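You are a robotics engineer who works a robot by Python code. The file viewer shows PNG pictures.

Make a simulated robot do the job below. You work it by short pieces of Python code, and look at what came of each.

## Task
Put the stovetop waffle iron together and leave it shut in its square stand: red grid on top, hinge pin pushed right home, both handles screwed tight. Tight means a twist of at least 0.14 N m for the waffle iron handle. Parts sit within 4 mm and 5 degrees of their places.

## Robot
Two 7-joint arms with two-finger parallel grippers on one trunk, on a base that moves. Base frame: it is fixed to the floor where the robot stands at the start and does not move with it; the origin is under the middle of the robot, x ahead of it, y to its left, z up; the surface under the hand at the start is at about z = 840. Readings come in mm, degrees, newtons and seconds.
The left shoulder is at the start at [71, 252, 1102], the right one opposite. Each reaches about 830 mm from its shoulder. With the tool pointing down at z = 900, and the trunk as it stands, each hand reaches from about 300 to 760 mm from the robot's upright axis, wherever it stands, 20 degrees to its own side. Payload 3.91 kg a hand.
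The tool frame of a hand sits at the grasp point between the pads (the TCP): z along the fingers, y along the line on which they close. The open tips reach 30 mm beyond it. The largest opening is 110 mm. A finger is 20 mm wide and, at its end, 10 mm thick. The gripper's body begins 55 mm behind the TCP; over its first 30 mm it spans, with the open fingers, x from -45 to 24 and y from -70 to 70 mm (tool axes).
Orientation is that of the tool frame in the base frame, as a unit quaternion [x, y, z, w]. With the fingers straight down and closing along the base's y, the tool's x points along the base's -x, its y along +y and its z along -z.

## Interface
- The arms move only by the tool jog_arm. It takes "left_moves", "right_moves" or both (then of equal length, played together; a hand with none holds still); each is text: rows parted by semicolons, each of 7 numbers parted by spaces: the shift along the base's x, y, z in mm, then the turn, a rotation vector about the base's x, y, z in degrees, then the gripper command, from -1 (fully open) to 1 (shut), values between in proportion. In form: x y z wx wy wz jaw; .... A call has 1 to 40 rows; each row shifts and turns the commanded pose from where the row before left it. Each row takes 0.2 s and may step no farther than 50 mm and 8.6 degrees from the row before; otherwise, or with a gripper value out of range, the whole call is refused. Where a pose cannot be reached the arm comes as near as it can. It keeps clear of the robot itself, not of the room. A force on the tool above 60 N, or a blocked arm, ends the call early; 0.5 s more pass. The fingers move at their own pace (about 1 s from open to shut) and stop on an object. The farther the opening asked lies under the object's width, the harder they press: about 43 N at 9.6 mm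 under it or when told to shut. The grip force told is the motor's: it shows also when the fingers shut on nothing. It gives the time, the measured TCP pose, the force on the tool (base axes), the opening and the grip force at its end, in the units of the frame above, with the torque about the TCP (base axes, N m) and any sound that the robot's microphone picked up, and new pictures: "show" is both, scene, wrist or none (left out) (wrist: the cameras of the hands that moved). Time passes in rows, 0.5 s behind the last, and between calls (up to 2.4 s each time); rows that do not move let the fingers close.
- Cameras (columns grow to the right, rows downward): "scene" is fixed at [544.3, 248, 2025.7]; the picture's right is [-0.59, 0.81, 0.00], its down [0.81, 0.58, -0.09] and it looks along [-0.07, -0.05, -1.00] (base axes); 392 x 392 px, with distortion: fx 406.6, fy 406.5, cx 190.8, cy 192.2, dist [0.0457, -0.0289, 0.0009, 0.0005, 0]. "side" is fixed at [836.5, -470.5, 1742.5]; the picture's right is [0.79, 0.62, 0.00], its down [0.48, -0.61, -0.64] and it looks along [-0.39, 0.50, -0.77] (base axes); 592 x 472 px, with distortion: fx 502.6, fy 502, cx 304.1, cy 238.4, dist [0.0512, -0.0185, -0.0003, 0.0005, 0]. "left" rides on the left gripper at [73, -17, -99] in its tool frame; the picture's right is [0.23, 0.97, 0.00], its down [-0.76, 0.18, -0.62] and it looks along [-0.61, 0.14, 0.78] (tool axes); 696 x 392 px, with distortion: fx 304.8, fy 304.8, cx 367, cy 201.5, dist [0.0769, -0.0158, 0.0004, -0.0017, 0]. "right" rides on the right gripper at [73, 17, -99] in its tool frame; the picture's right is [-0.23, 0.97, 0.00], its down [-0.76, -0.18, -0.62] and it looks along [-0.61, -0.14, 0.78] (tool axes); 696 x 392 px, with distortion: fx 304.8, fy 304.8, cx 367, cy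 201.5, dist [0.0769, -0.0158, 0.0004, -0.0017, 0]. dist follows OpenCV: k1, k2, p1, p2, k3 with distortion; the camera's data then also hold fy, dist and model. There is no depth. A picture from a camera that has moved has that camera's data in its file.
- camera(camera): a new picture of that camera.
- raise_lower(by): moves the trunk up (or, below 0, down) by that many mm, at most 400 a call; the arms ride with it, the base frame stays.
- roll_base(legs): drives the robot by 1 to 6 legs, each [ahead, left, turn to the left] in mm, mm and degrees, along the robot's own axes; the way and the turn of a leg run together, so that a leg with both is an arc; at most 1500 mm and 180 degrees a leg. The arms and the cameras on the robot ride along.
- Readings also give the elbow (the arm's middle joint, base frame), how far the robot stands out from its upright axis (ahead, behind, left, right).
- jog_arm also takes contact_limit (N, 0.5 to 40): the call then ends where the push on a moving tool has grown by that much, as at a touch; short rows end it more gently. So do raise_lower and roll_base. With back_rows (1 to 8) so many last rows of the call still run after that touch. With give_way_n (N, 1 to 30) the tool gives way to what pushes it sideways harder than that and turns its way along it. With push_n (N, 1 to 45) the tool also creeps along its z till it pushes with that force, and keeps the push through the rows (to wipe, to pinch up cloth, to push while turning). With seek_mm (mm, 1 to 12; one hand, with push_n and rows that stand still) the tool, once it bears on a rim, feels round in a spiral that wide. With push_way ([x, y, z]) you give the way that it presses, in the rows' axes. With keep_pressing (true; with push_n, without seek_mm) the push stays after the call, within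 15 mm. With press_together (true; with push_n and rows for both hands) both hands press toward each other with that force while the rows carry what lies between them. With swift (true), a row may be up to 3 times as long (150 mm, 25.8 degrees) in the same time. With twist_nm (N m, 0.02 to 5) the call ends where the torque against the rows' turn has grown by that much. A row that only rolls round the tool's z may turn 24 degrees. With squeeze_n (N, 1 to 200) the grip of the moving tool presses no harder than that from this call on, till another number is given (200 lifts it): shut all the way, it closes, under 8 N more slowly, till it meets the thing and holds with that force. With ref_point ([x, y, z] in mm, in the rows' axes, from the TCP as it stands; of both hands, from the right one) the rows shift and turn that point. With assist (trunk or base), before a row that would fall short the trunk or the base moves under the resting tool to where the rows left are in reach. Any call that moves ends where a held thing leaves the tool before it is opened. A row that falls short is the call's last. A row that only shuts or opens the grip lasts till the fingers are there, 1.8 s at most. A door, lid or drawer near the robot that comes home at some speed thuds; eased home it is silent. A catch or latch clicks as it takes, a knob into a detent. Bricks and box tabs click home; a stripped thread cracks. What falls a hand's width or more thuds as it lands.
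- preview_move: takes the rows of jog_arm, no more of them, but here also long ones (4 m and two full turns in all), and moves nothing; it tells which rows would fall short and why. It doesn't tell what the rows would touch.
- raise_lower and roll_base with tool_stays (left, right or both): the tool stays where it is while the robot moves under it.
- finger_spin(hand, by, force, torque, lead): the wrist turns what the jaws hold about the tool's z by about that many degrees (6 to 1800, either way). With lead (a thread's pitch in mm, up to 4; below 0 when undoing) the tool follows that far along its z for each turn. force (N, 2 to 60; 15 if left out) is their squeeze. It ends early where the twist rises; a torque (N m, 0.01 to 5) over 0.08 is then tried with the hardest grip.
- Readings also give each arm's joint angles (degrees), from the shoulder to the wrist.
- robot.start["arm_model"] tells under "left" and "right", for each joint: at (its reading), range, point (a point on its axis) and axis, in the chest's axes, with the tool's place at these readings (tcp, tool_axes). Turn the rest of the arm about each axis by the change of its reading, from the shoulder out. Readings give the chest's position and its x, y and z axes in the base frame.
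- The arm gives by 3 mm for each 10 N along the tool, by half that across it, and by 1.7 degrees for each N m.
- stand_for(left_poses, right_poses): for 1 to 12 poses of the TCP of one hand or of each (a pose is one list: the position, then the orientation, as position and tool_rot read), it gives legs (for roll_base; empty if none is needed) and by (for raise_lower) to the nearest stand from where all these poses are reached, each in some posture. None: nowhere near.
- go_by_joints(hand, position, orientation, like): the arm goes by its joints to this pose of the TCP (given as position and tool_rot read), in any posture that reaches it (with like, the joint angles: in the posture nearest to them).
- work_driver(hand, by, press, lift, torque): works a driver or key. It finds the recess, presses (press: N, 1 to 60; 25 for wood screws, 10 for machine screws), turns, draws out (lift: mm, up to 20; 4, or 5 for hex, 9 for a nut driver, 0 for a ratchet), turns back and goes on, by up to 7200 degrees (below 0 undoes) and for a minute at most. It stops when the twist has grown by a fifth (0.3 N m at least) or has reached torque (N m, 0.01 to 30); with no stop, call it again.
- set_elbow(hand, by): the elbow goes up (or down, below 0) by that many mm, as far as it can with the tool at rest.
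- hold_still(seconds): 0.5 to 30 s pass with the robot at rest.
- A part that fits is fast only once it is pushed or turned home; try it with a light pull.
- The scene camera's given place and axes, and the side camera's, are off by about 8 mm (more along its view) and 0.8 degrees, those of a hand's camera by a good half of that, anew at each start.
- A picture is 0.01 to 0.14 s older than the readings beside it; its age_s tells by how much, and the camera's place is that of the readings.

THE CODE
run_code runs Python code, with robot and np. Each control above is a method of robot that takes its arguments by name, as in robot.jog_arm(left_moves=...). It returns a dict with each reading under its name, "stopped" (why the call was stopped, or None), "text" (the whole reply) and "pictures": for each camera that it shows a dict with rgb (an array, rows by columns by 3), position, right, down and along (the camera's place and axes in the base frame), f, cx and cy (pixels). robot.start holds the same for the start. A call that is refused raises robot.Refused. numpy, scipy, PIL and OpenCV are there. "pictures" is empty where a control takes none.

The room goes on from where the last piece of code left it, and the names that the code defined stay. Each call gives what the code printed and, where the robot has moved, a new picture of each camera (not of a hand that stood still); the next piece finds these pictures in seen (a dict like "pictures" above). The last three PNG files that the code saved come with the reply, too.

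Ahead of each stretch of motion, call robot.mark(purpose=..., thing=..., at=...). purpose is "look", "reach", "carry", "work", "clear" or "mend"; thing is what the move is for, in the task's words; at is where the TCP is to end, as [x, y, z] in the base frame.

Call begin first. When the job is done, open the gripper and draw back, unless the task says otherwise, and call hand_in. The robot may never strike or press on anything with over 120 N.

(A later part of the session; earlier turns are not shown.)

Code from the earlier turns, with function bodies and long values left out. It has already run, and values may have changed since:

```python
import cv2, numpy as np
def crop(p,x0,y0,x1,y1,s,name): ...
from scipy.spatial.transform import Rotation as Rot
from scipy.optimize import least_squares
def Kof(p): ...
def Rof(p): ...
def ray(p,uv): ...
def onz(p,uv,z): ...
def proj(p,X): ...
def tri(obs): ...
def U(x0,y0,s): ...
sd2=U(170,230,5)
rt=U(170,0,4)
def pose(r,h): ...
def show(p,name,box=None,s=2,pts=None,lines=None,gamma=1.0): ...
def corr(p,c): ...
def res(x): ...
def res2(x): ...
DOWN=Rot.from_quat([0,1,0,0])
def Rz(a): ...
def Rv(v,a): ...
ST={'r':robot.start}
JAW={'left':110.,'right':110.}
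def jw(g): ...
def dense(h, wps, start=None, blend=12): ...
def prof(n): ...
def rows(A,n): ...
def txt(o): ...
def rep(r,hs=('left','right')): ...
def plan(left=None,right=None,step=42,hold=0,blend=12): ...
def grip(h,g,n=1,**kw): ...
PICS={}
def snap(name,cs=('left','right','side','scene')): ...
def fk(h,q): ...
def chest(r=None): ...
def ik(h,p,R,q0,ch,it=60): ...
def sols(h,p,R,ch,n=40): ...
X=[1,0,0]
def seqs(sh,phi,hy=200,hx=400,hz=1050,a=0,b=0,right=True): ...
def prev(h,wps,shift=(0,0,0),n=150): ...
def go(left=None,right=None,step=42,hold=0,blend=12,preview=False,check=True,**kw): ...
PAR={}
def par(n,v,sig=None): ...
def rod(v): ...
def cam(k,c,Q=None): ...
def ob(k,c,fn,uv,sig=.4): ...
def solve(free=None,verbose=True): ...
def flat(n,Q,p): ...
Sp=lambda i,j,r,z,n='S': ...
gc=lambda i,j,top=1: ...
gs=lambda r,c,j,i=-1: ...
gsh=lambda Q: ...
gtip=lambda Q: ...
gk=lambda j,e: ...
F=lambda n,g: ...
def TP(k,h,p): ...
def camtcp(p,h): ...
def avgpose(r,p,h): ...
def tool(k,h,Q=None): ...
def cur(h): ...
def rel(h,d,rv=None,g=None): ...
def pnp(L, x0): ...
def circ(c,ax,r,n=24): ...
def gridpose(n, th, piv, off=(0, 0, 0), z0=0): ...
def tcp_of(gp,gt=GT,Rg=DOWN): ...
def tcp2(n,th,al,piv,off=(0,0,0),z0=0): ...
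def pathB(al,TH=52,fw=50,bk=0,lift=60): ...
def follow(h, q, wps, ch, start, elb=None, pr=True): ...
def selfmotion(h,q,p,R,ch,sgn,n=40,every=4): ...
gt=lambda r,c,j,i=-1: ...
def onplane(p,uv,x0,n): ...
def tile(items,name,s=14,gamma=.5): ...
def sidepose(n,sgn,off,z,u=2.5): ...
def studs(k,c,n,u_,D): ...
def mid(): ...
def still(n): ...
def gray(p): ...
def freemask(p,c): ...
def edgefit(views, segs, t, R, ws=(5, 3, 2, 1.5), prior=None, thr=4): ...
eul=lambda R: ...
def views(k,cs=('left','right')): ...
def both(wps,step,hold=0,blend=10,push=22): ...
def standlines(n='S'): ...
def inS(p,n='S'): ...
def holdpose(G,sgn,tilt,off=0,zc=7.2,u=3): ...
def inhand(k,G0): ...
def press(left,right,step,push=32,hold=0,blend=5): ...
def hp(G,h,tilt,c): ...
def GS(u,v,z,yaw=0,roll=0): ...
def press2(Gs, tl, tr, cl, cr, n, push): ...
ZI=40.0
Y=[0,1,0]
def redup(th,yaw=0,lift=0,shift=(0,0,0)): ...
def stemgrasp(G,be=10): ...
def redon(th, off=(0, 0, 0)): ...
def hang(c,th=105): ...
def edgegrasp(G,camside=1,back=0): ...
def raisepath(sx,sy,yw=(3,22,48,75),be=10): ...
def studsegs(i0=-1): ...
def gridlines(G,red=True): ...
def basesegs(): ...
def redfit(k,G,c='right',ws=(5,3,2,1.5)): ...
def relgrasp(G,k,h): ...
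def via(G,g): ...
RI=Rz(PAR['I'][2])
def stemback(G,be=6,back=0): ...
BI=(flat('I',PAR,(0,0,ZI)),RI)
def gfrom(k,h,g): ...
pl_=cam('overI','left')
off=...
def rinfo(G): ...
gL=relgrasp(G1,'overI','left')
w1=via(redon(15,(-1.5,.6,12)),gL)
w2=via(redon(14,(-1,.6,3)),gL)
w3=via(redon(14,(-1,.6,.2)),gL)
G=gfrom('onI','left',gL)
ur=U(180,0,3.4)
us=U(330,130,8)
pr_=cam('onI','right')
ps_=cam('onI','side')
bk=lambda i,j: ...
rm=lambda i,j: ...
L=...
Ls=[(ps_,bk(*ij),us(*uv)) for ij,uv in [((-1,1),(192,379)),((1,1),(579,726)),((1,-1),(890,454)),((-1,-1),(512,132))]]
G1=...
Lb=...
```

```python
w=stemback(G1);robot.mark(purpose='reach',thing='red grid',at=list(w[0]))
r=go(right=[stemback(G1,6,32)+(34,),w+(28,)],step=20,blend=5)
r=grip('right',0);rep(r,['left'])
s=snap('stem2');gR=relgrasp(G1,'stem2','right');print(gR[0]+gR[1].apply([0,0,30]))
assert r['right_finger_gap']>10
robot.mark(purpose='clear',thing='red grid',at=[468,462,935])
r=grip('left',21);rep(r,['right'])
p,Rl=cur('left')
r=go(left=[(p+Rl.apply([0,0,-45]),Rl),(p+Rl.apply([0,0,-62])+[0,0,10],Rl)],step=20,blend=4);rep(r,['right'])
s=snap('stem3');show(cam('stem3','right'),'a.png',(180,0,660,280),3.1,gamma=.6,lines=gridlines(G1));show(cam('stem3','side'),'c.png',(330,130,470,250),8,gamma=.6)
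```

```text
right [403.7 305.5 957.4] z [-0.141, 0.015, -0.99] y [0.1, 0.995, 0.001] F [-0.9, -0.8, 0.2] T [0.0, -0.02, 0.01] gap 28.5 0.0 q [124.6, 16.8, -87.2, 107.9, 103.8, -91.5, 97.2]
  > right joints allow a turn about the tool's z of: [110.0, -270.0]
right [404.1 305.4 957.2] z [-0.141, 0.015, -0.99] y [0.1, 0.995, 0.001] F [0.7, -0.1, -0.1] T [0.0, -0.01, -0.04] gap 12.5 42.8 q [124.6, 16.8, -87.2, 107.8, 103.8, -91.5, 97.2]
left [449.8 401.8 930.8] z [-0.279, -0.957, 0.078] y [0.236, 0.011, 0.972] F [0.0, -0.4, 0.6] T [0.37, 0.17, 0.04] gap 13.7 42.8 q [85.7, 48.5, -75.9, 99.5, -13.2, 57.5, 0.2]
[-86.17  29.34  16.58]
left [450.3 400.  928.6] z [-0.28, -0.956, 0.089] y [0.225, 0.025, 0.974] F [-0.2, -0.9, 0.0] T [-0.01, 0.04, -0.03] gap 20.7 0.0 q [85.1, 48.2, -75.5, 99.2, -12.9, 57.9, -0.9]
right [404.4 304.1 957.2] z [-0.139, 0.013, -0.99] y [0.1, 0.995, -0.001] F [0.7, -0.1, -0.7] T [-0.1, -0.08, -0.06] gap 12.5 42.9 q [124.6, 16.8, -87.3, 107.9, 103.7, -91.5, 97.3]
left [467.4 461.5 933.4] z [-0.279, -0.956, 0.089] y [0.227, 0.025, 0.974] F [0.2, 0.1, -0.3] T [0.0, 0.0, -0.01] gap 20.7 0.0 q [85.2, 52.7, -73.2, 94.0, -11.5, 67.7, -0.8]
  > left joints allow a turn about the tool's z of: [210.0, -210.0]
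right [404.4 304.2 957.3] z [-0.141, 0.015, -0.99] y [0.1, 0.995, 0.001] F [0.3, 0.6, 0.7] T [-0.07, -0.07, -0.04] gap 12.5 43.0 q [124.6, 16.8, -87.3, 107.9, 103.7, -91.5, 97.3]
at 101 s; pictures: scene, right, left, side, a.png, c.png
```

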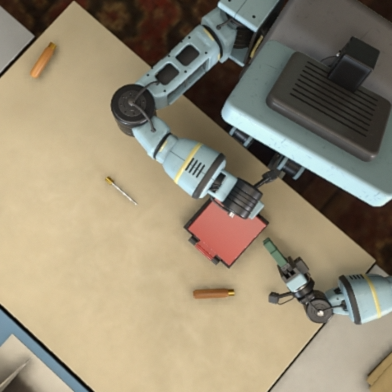

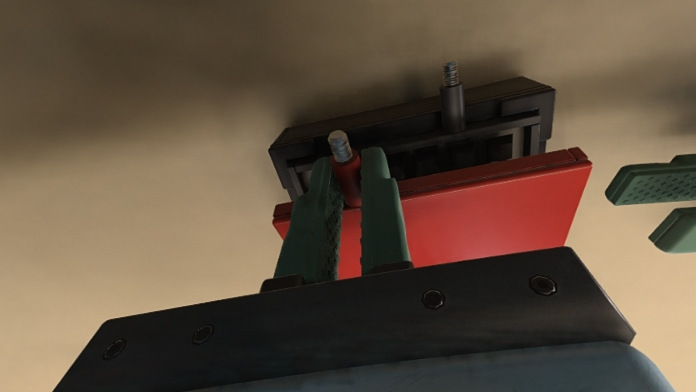

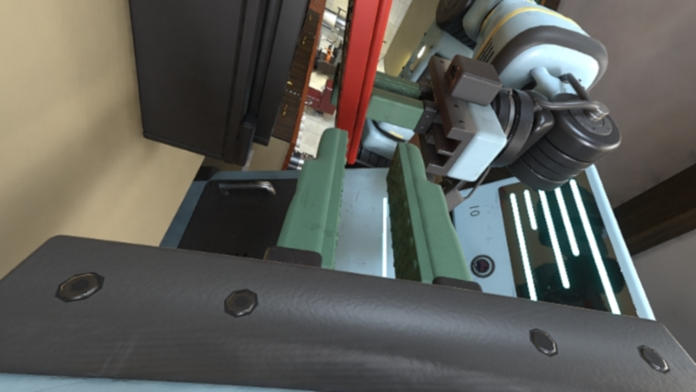

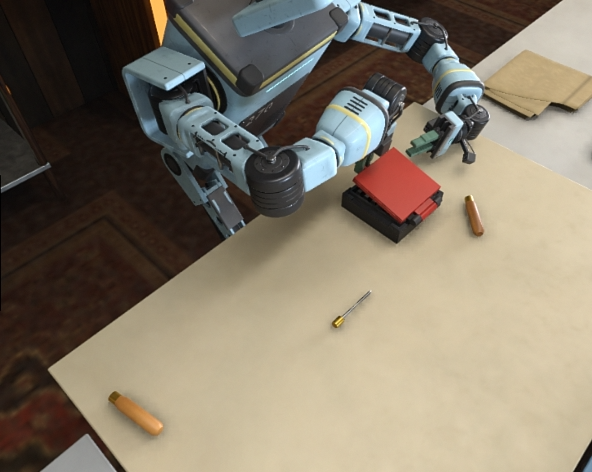

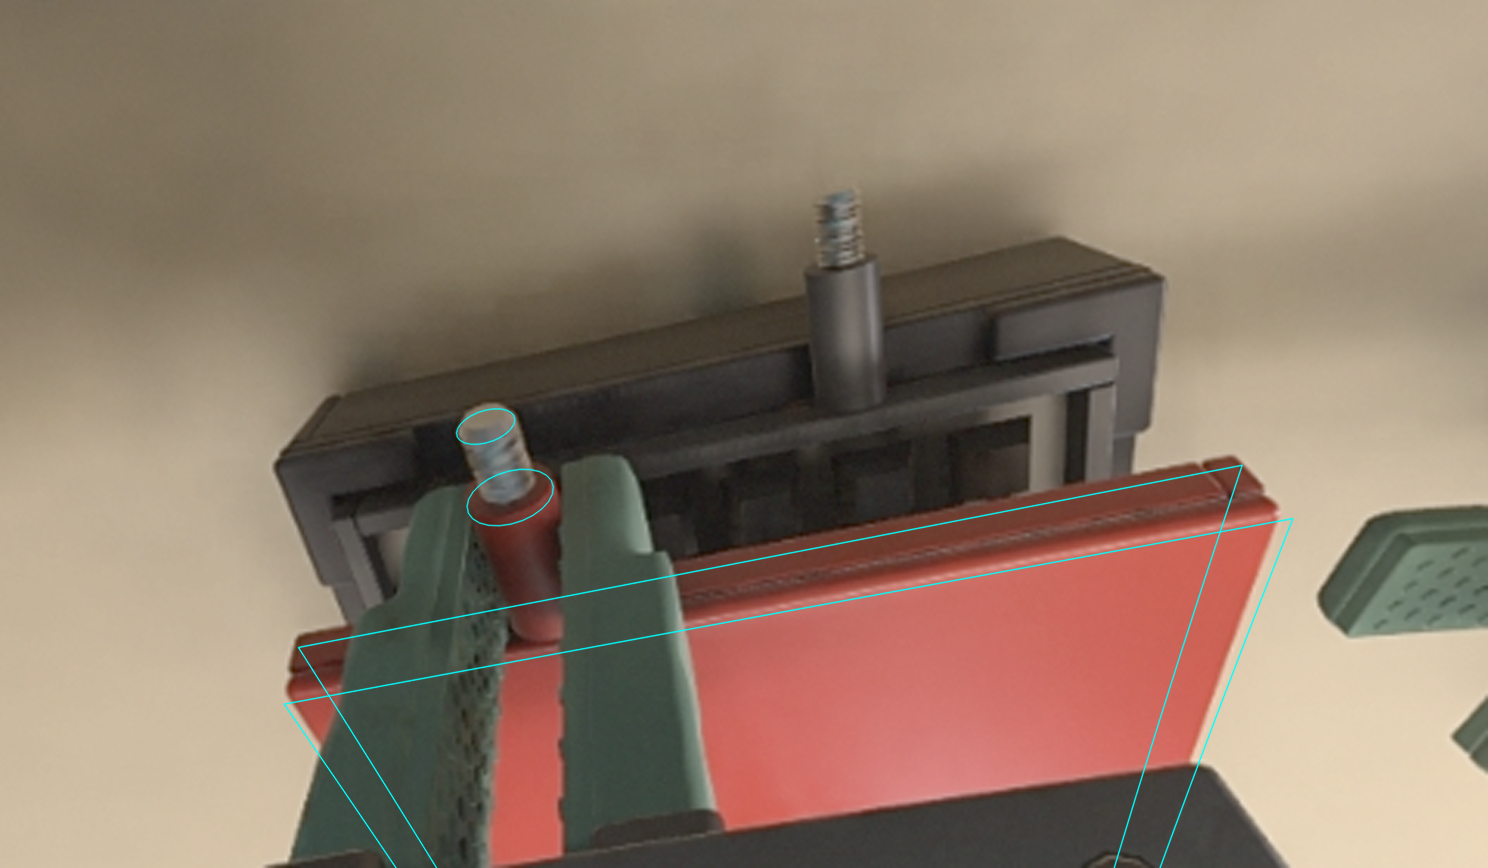

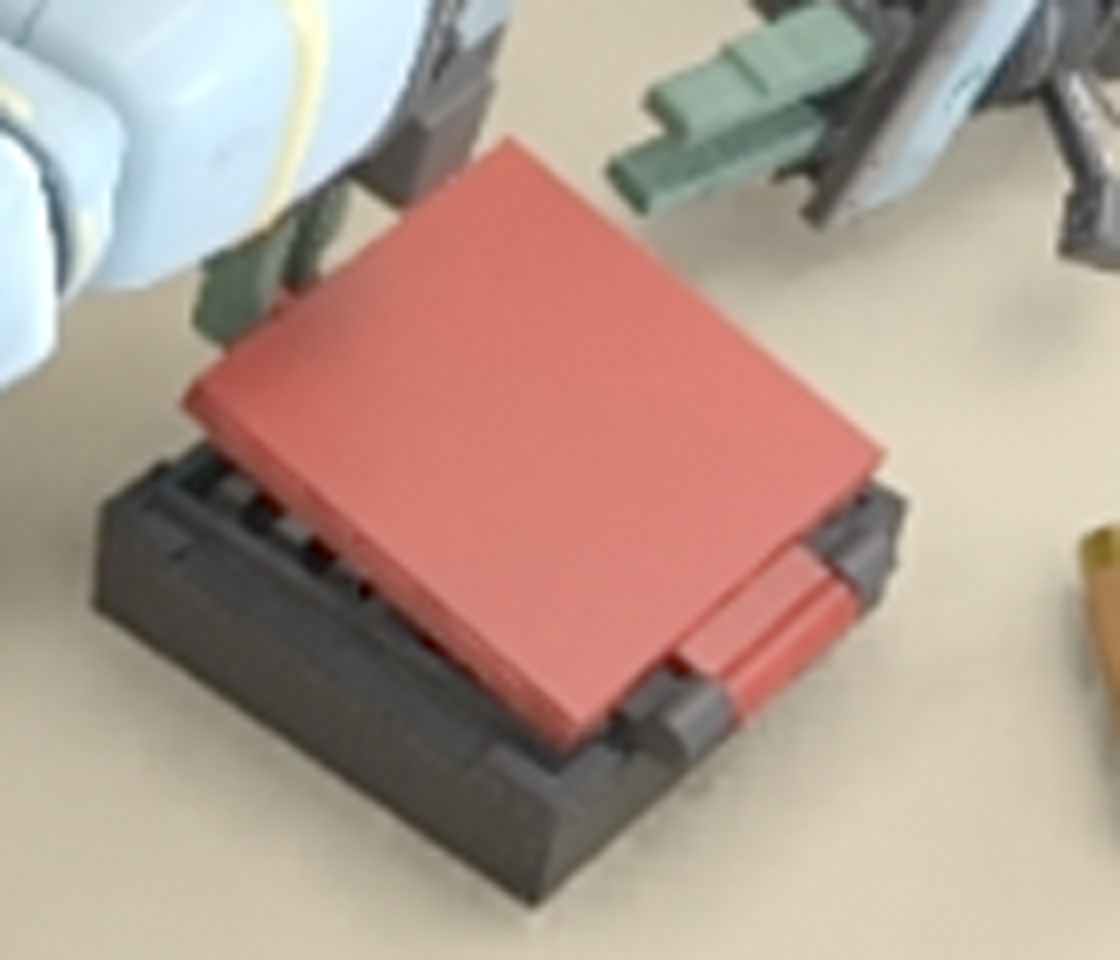

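```python
ur=U(180,0,3.1);pr_=cam('stem3','right');zb=PAR['zt'][0]+ZI
print('black corners',[inS(onz(pr_,ur(*uv),zb+13.2),'I') for uv in [(333,520),(1116,357)]])
zr=(G1[0]+G1[1].apply([-74,0,13.2]))[2]
print('red corners',[G1[1].inv().apply(onz(pr_,ur(*uv),zr)-G1[0]) for uv in [(296,635),(1240,453)]])
G2=(G1[0]+G1[1].apply([-1.2,0,0]),G1[1]);gR=relgrasp(G2,'stem3','right')
W_=[via(redon(t,(.3,.9,.9)),gR) for t in (11,8,5,2.5,0)]
robot.mark(purpose='carry',thing='red grid',at=list(W_[-1][0]))
r=go(right=W_,step=13,blend=2,hold=3)
s=snap('shut');show(cam('shut','right'),'a.png',(240,60,640,260),3.8,gamma=.5);show(cam('shut','side'),'c.png',(330,130,470,250),8,gamma=.6);show(cam('shut','left'),'b.png',(150,0,400,200),5,gamma=.5)
```

```text
black corners [array([-74.74, -74.03,  53.2 ]), array([-75.53,  73.75,  53.2 ])]
red corners [array([-76.12,  74.02,  13.74]), array([-75.78, -74.18,  13.65])]
right [393.2 306.5 922.4] z [0.101, -0.01, -0.995] y [0.112, 0.994, 0.002] F [0.5, -2.0, 9.4] T [-0.04, 0.1, -0.02] gap 12.5 43.3 q [125.6, 15.4, -93.7, 118.0, 88.5, -87.3, 108.9]
  > right joints allow a turn about the tool's z of: [60.0, -280.0]
at 104 s; pictures: scene, right, side, a.png, c.png, b.png
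```

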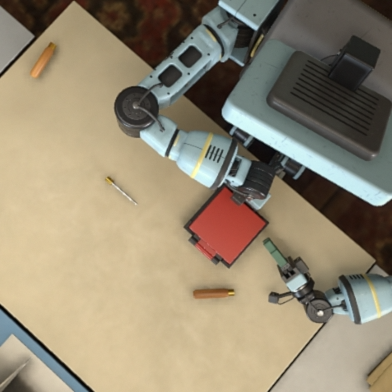

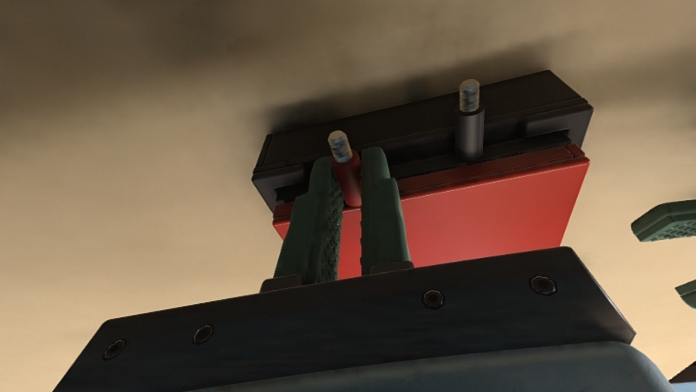

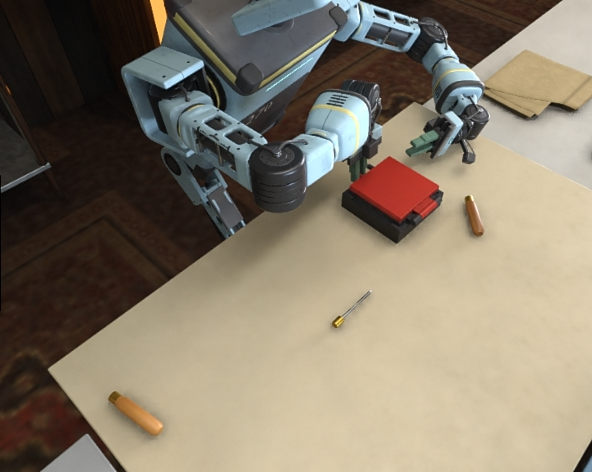

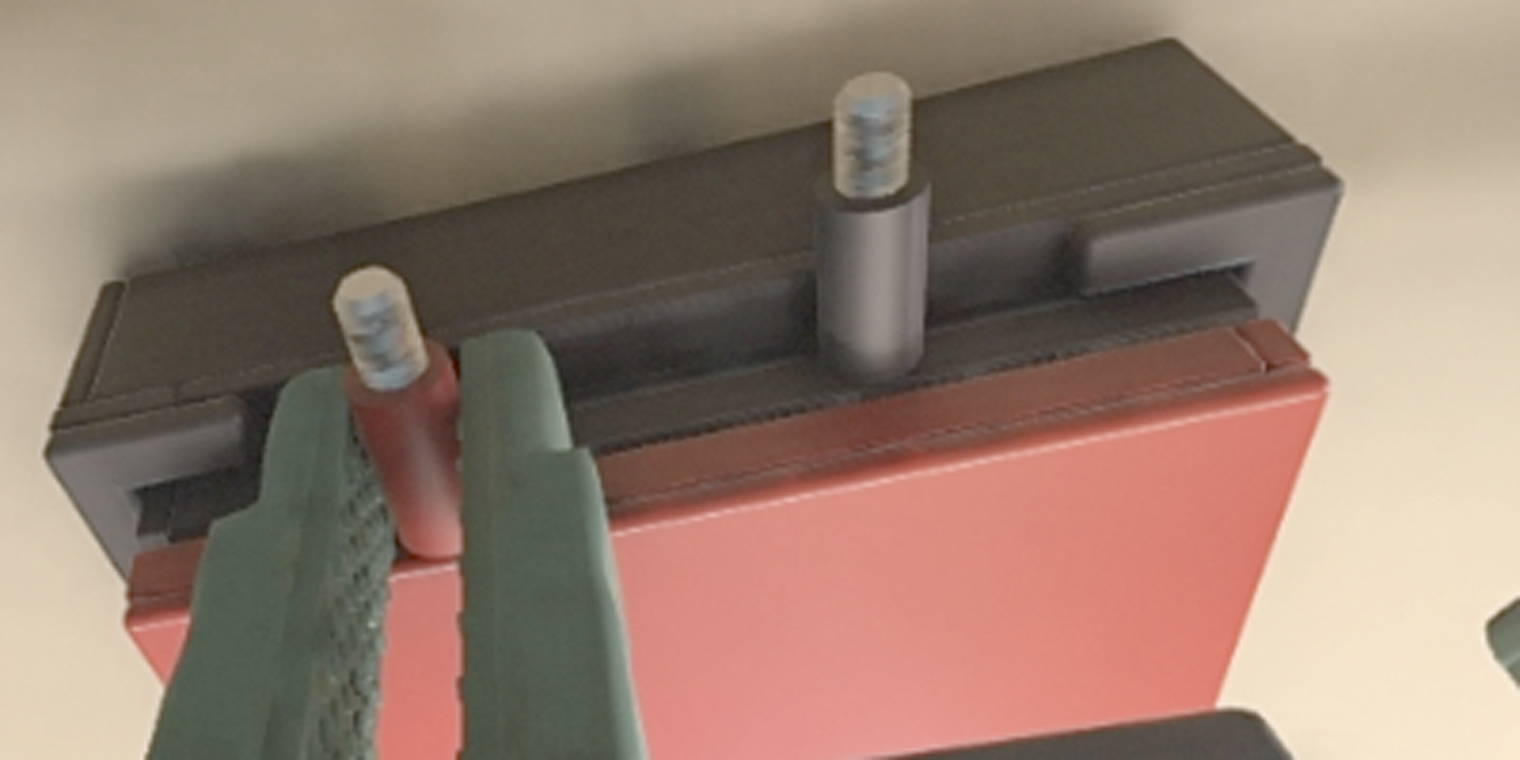

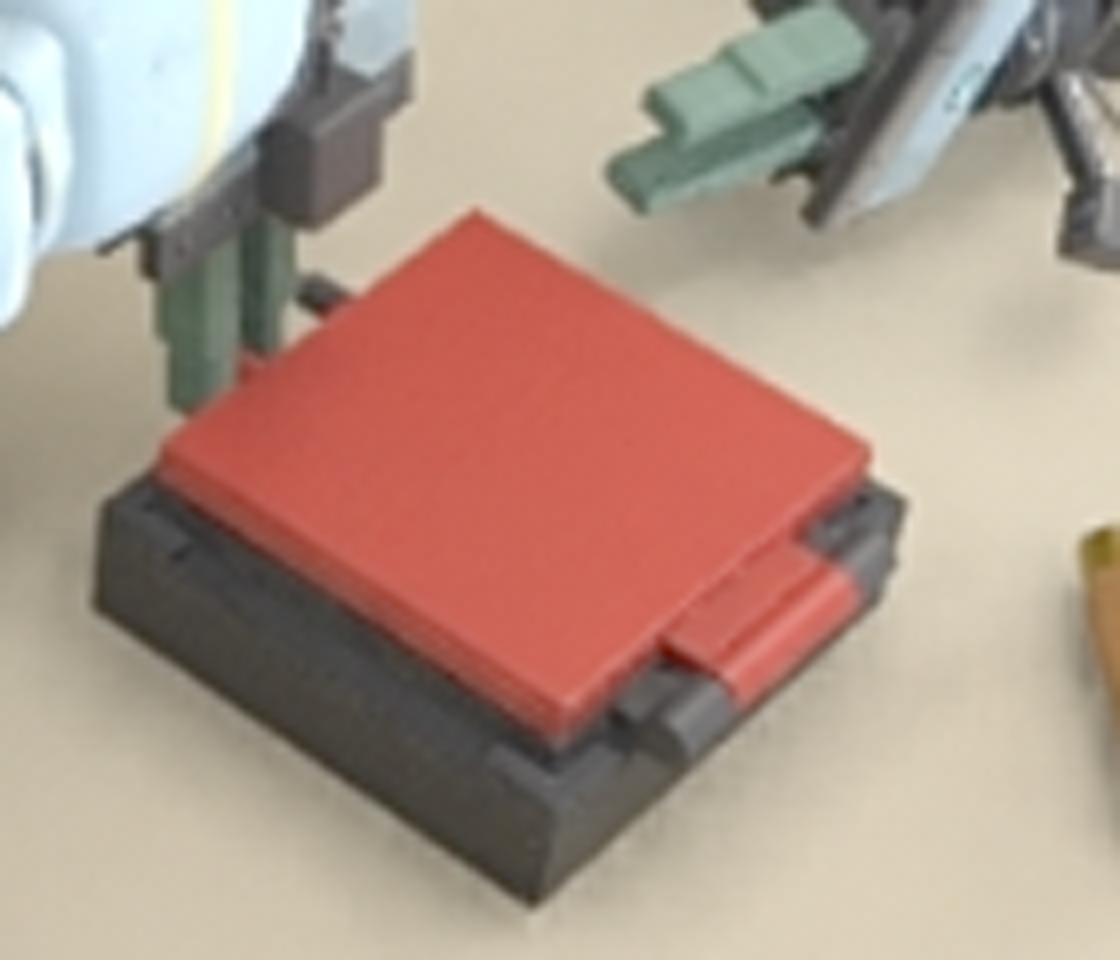

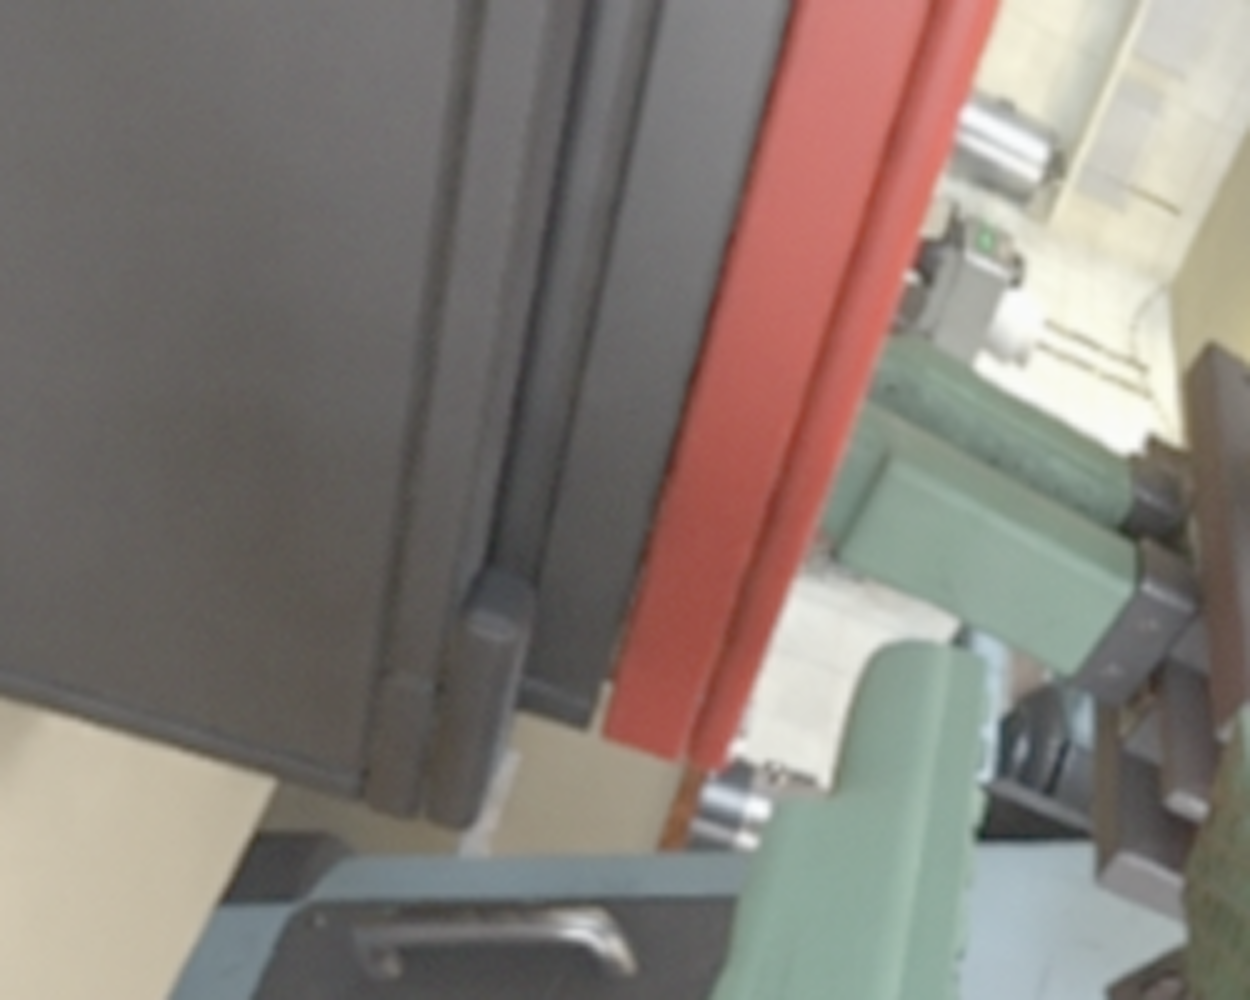

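```python
def avgpic(c,n=4):
    ps=[robot.camera(camera=c)['pictures'][c] for i in range(n)];p=dict(ps[0]);p['rgb']=np.mean([q['rgb'] for q in ps],0).round().astype(np.uint8);return p
PICS['shut']['right']=avgpic('right')
pr_=cam('shut','right');pl_=cam('shut','left')
show(pr_,'a.png',(245,165,315,235),14,gamma=.4);show(pr_,'b.png',(535,105,605,175),14,gamma=.4)
ul=U(150,0,5);x0=flat('I',PAR,(0,74.2,0));vI=RI.apply([0,1,0]);uI=RI.apply([1,0,0])
for n,uv in dict(black_top_corner=(587,729),black_top2=(603,683),red_bot_corner=(603,738),red_bot_far=(793,0),red_top_corner=(722,772),red_top_far=(1001,0),red_step_far=(938,0),black_step_far=(662,0),black_step_near=(535,590),black_bot_far=(583,0),black_bot_near=(492,565)).items(): print(n,inS(onplane(pl_,ul(*uv),x0,vI),'I')-[0,0,ZI])
print(inS(pl_['position'],'I')-[0,0,ZI])
```

```text
black_top_corner [-73.89  74.2   14.52]
black_top2 [-66.96  74.2   14.81]
red_bot_corner [-74.4   74.2   16.33]
red_bot_far [ 1.47 74.2  15.16]
red_top_corner [-73.62  74.2   29.25]
red_top_far [ 8.17 74.2  29.07]
red_step_far [ 6.15 74.2  24.85]
black_step_far [-2.78 74.2   6.48]
black_step_near [-58.39  74.2    6.47]
black_bot_far [-5.35 74.2   1.27]
black_bot_near [-57.3   74.2    2.24]
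[ 46.17 207.38  17.04]
at 104 s; pictures: a.png, b.png
```

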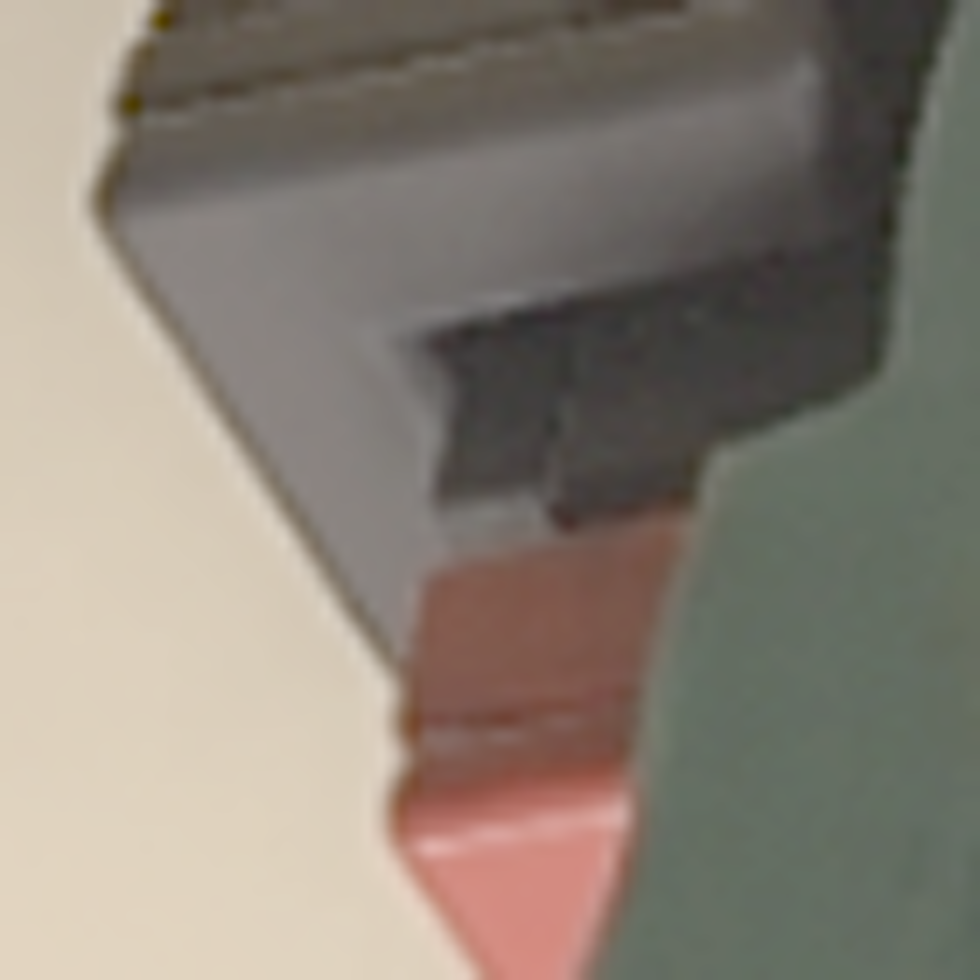

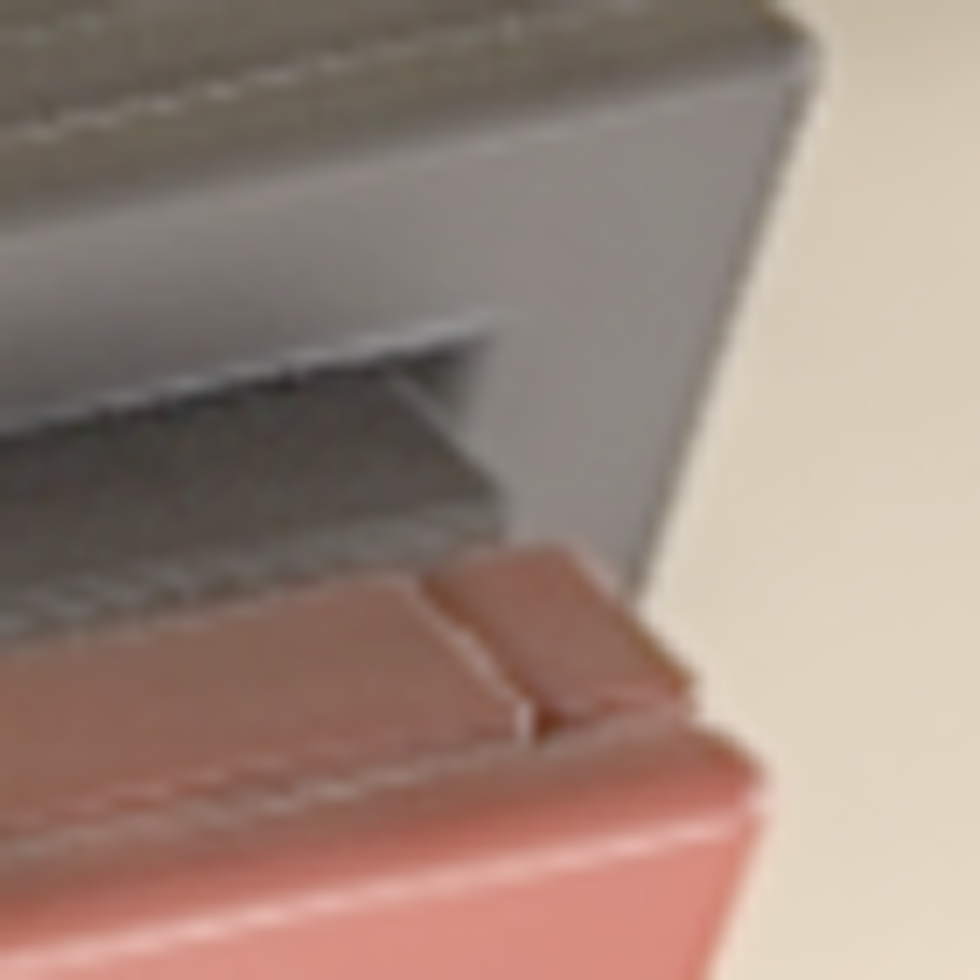

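```python
ua=U(245,165,14);ub=U(535,105,14)
def offs(x):
    o=[]
    for p_,q,b_,r_ in [(pr_,(-74.2,-74.2,13.1),ua(432,500),ua(428,573)),(pr_,(-74.2,74.2,13.1),ub(503,490),ub(570,541)),(pl_,(-74.2,74.2,13.1),ul(587,729),ul(603,738))]:
        X_=flat('I',PAR,np.array(q)+[0,0,ZI]);o+=list(proj(p_,X_+RI.apply(x))[0]-proj(p_,X_)[0]-(np.array(r_)-b_))
    return o
s_=least_squares(offs,[0,0,2]);print(s_.x,s_.fun)
```

```text
[0.49 0.63 2.55] [ 0.93 -1.44 -0.61  0.02  1.58 -0.09]
at 104 s; pictures: none, as the robot has not moved
```

```python
Pt,e1=tri([(cam('seated','right'),(240.5,267)),(cam('onI','right'),(254.5,234.3)),(cam('preR','left'),(217.5,68.5)),(cam('start','side'),sd2(1007,302)),(cam('start','right'),rt(1062,543))])
Ph,e2=tri([(cam('onI','right'),(167.5,254)),(cam('preR','left'),(155,43)),(cam('start','side'),sd2(826,474)),(cam('start','right'),rt(753,587))]);print(Pt,e1,Ph,e2,np.linalg.norm(Pt-Ph))
dp=(Pt-Ph)/np.linalg.norm(Pt-Ph);yp=np.degrees(np.arctan2(dp[1],dp[0]));gp=Ph+dp*46;gp[2]=870.6;print(gp,yp)
def pinL(face,tilt=75,back=0):
    # left tool holding the head, whose inner face is at `face`; the pin points along -v
    Rg=RI*Rv(X,-tilt)*Rz(90)*DOWN;return np.array(face)+vI*5.5-Rg.apply([0,0,30+back]),Rg
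HO=np.array([575,300,1000.])
bore=flat('I',PAR,(93.7,48.8,ZI+14))
p,Rr=cur('right')
for y0,y1 in ((yp,-96.45),(yp-180,83.55)):
    print(y0,end=' ');prev('right',[(p+[0,0,40],Rr),(gp+[0,0,30],Rz(y0)*DOWN),(gp,Rz(y0)*DOWN),(gp+[0,60,100],Rz((y0+y1)/2)*DOWN),(HO-26*vI+[0,0,24],Rz(y1)*DOWN),(HO-26*vI+[0,0,50],Rz(y1)*DOWN),(flat('I',PAR,(93.7,-64,ZI+34)),RI*DOWN)],n=250)
prev('left',[pinL(HO,75,60),pinL(HO),pinL(bore+vI*110),pinL(bore)],n=250)
```

```text
[583.1   86.61 840.93] [array([-0.4, -1.2]), array([-0.1,  0.3]), array([-0.8,  0.7]), array([0.1, 0.3]), array([ 0.6, -0.6])] [570.42 -32.83 849.21] [array([1. , 1.5]), array([ 1.3, -0.2]), array([-1. , -0.3]), array([-0.2,  0.2])] 120.39189038751368
[575.26  12.8  870.6 ] 83.93824984211108
83.93824984211108 right every row is in reach
-96.06175015788892 right every row is in reach
left every row is in reach
at 104 s; pictures: scene, side
```

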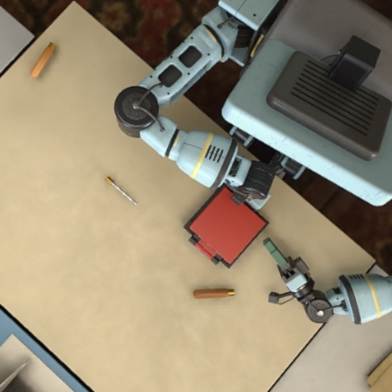

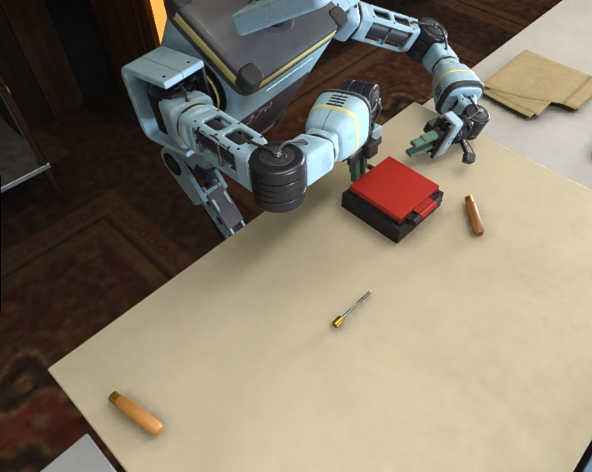

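```python
HO=np.array([578,330,985.])
robot.mark(purpose='clear',thing='red grid',at=[393,306,960])
r=robot.jog_arm(right_moves=txt([[0,0,1.8,0,0,0,1],[0]*6+[jw(24)],[0]*6+[jw(24)]]));ST['r']=r;JAW['right']=24;rep(r,['right'])
s=snap('shut2')
robot.mark(purpose='reach',thing='hinge pin',at=list(gp))
p,Rr=cur('right');RP=Rz(yp-180)*DOWN
r=go(right=[(p+[-5,0,45],Rr,26),(gp+[-5,10,55],RP,26),(gp+[0,0,22],RP,26)],left=[rel('left',[8,5,35]),pinL(HO,75,70)+(36,)],blend=7)
s=snap('prePin');show(cam('prePin','right'),'a.png',(240,0,480,280),3.4,gamma=.8,lines=[[Pt,Ph]],pts=[Pt,Ph,Ph+dp*46]);show(cam('shut2','right'),'b.png',(240,60,640,260),3.8,gamma=.5);show(s['side'],'c.png',(330,130,470,250),8,gamma=.6)
```

```text
right [391.9 307.1 920.6] z [0.101, -0.01, -0.995] y [0.112, 0.994, 0.002] F [-0.2, -1.0, -0.8] T [0.04, 0.0, 0.01] gap 24.5 0.0 q [125.4, 15.3, -93.9, 118.2, 88.2, -87.2, 109.2]
left [ 587.2  430.  1010.1] z [-0.113, -0.957, -0.267] y [-0.993, 0.115, 0.007] F [-0.5, 0.2, 0.5] T [-0.02, 0.0, 0.0] gap 34.7 0.0 q [95.4, 38.3, -56.9, 79.2, -44.4, 69.0, -69.1]
right [577.2  15.2 890.1] z [0.001, -0.007, -1.0] y [0.995, -0.099, 0.002] F [0.3, 0.0, 0.2] T [-0.01, -0.01, 0.0] gap 24.5 0.1 q [120.4, 48.1, -94.7, 89.7, 90.2, -85.9, 137.3]
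  > left joints allow a turn about the tool's z of: [110.0, -290.0]
  > right joints allow a turn about the tool's z of: [30.0, -310.0]
at 109 s; pictures: scene, right, left, side, a.png, b.png, c.png
```

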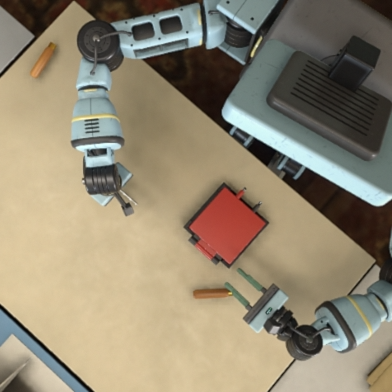

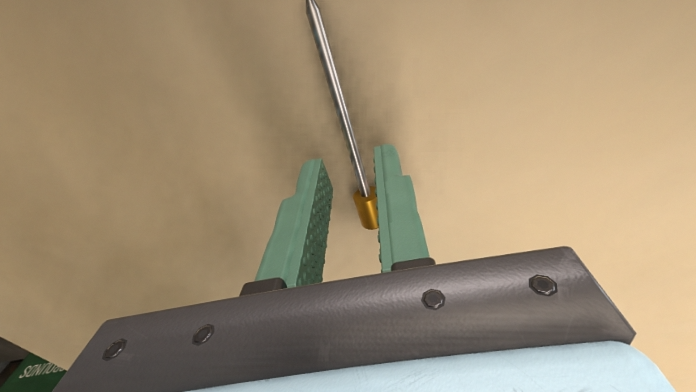

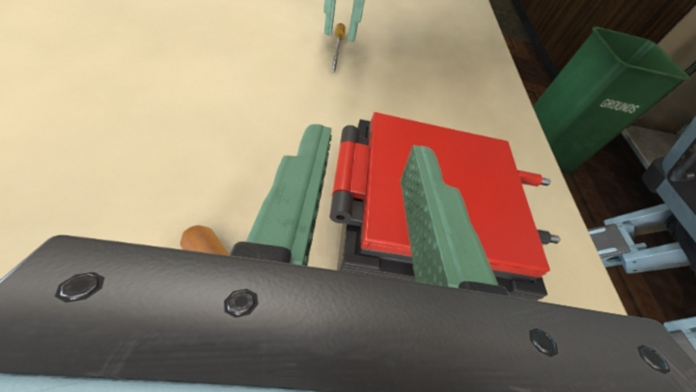

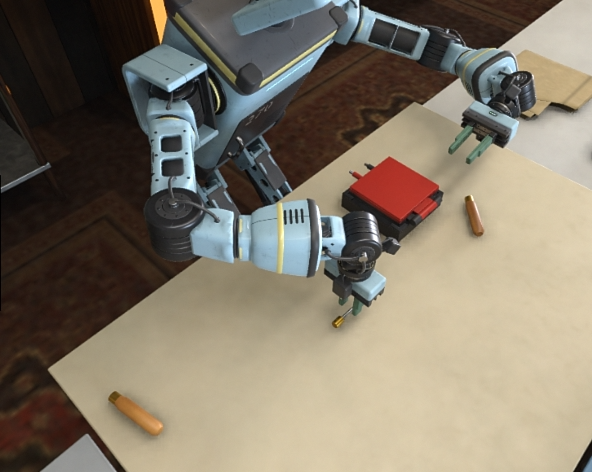

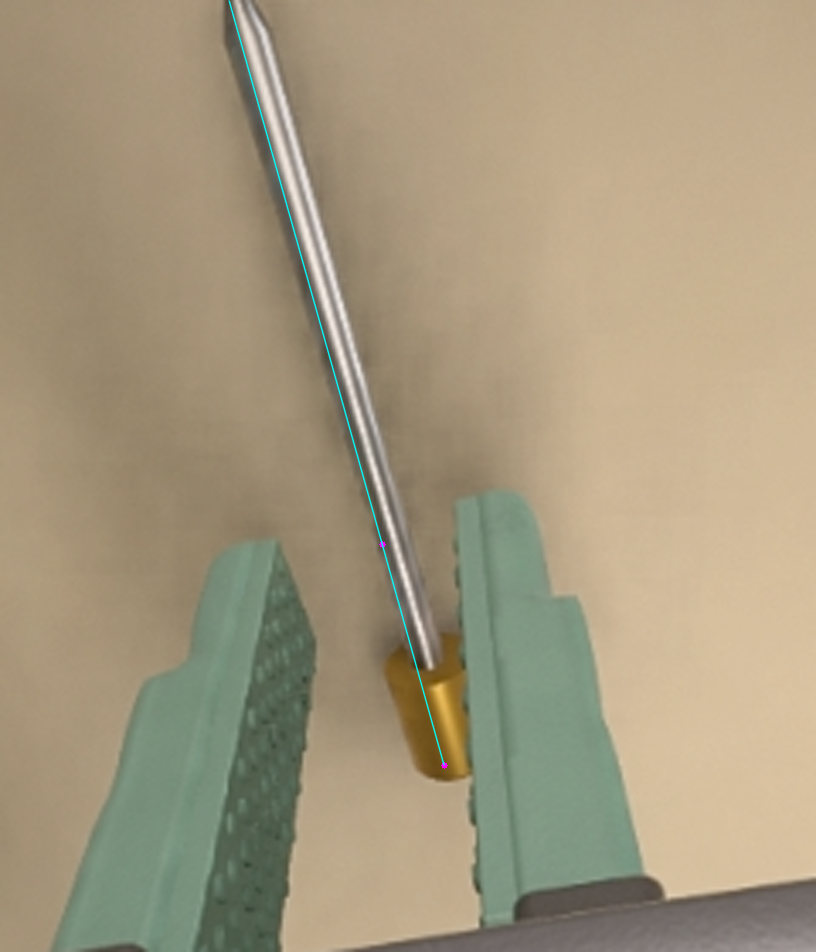

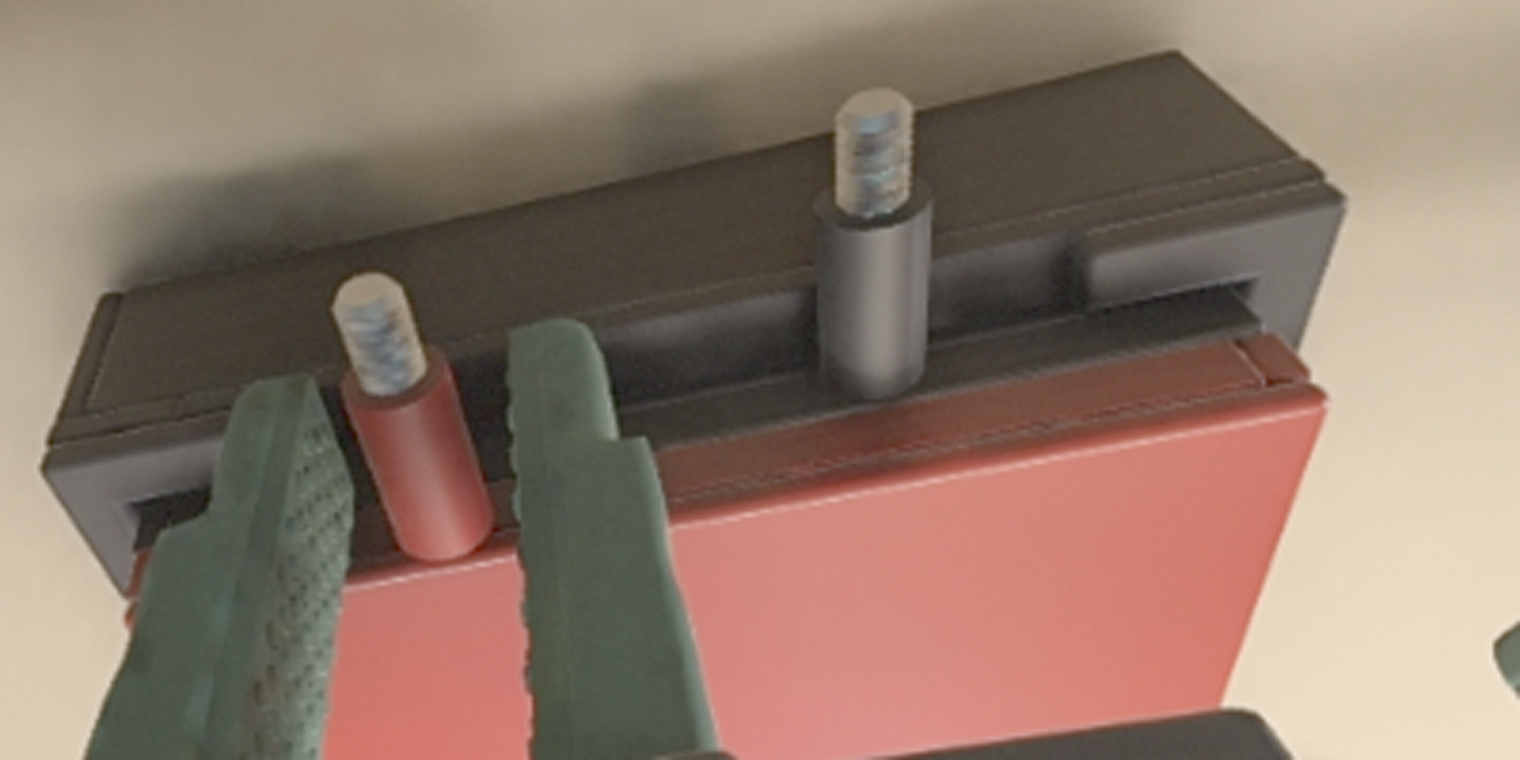

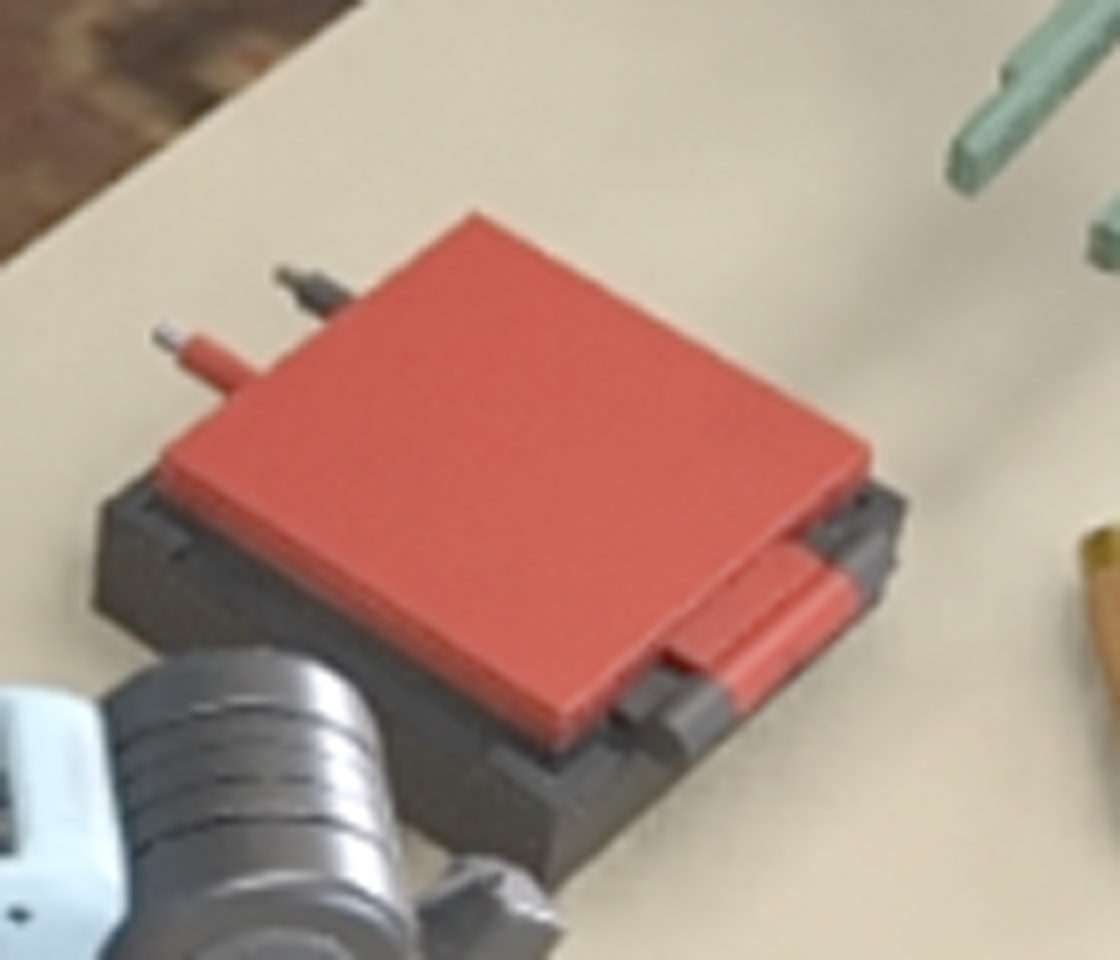

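```python
show(cam('prePin','left'),'c.png',(300,100,420,240),8,gamma=.6,lines=gridlines(BI,False)[4:])
gp2=gp+[1,0,0];gp2[2]=871.0
r=go(right=[(gp2,RP,22)],step=10)
r=grip('right',0)
assert r['right_finger_gap']>3
s=snap('gripPin')
RH=Rz(83.55)*DOWN;RH=Rv(uI,-3.2)*RH
hoR=HO-25*vI+[0,0,24.5]
robot.mark(purpose='carry',thing='hinge pin',at=list(hoR))
r=go(right=[(gp2+[0,5,40],Rz(yp-178)*DOWN),(gp2+[0,130,125],Rz(-6)*DOWN),(hoR,RH)],left=[pinL(HO,75,38)+(36,)],step=44,blend=10)
s=snap('hoPin');show(cam('hoPin','left'),'a.png',(260,0,500,220),5,gamma=.7,pts=[HO,HO+20*vI,HO-100*vI]);show(cam('hoPin','right'),'b.png',(240,0,480,280),3.4,gamma=.7,pts=[HO,HO+20*vI,HO-80*vI])
```

```text
right [576.   10.1 871.5] z [-0.003, 0.003, -1.0] y [0.994, -0.109, -0.003] F [0.2, -0.3, 0.4] T [0.01, -0.01, -0.03] gap 21.2 0.1 q [119.0, 48.2, -96.3, 88.9, 89.9, -83.4, 136.9]
  > right joints allow a turn about the tool's z of: [30.0, -300.0]
right [576.2  10.1 871.7] z [-0.001, 0.004, -1.0] y [0.994, -0.109, -0.002] F [0.2, 0.0, -0.2] T [0.0, -0.01, -0.02] gap 4.6 43.1 q [119.0, 48.2, -96.2, 88.9, 89.9, -83.4, 136.9]
left [ 586.1  401.6 1001.1] z [-0.109, -0.96, -0.258] y [-0.994, 0.113, -0.001] F [0.3, 1.0, -0.2] T [0.02, 0.04, -0.01] gap 34.7 0.1 q [95.5, 36.2, -59.1, 80.4, -45.0, 65.0, -69.1]
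right [ 576.4  304.1 1010.7] z [-0.007, -0.052, -0.999] y [-0.994, 0.11, 0.001] F [-0.2, 0.2, -1.3] T [0.0, -0.02, -0.02] gap 4.6 43.2 q [128.8, 6.0, -86.5, 67.9, 95.7, -100.3, -21.1]
  > left joints allow a turn about the tool's z of: [110.0, -290.0]
  > right joints allow a turn about the tool's z of: [190.0, -150.0]
at 117 s; pictures: scene, right, left, side, c.png, a.png, b.png
```

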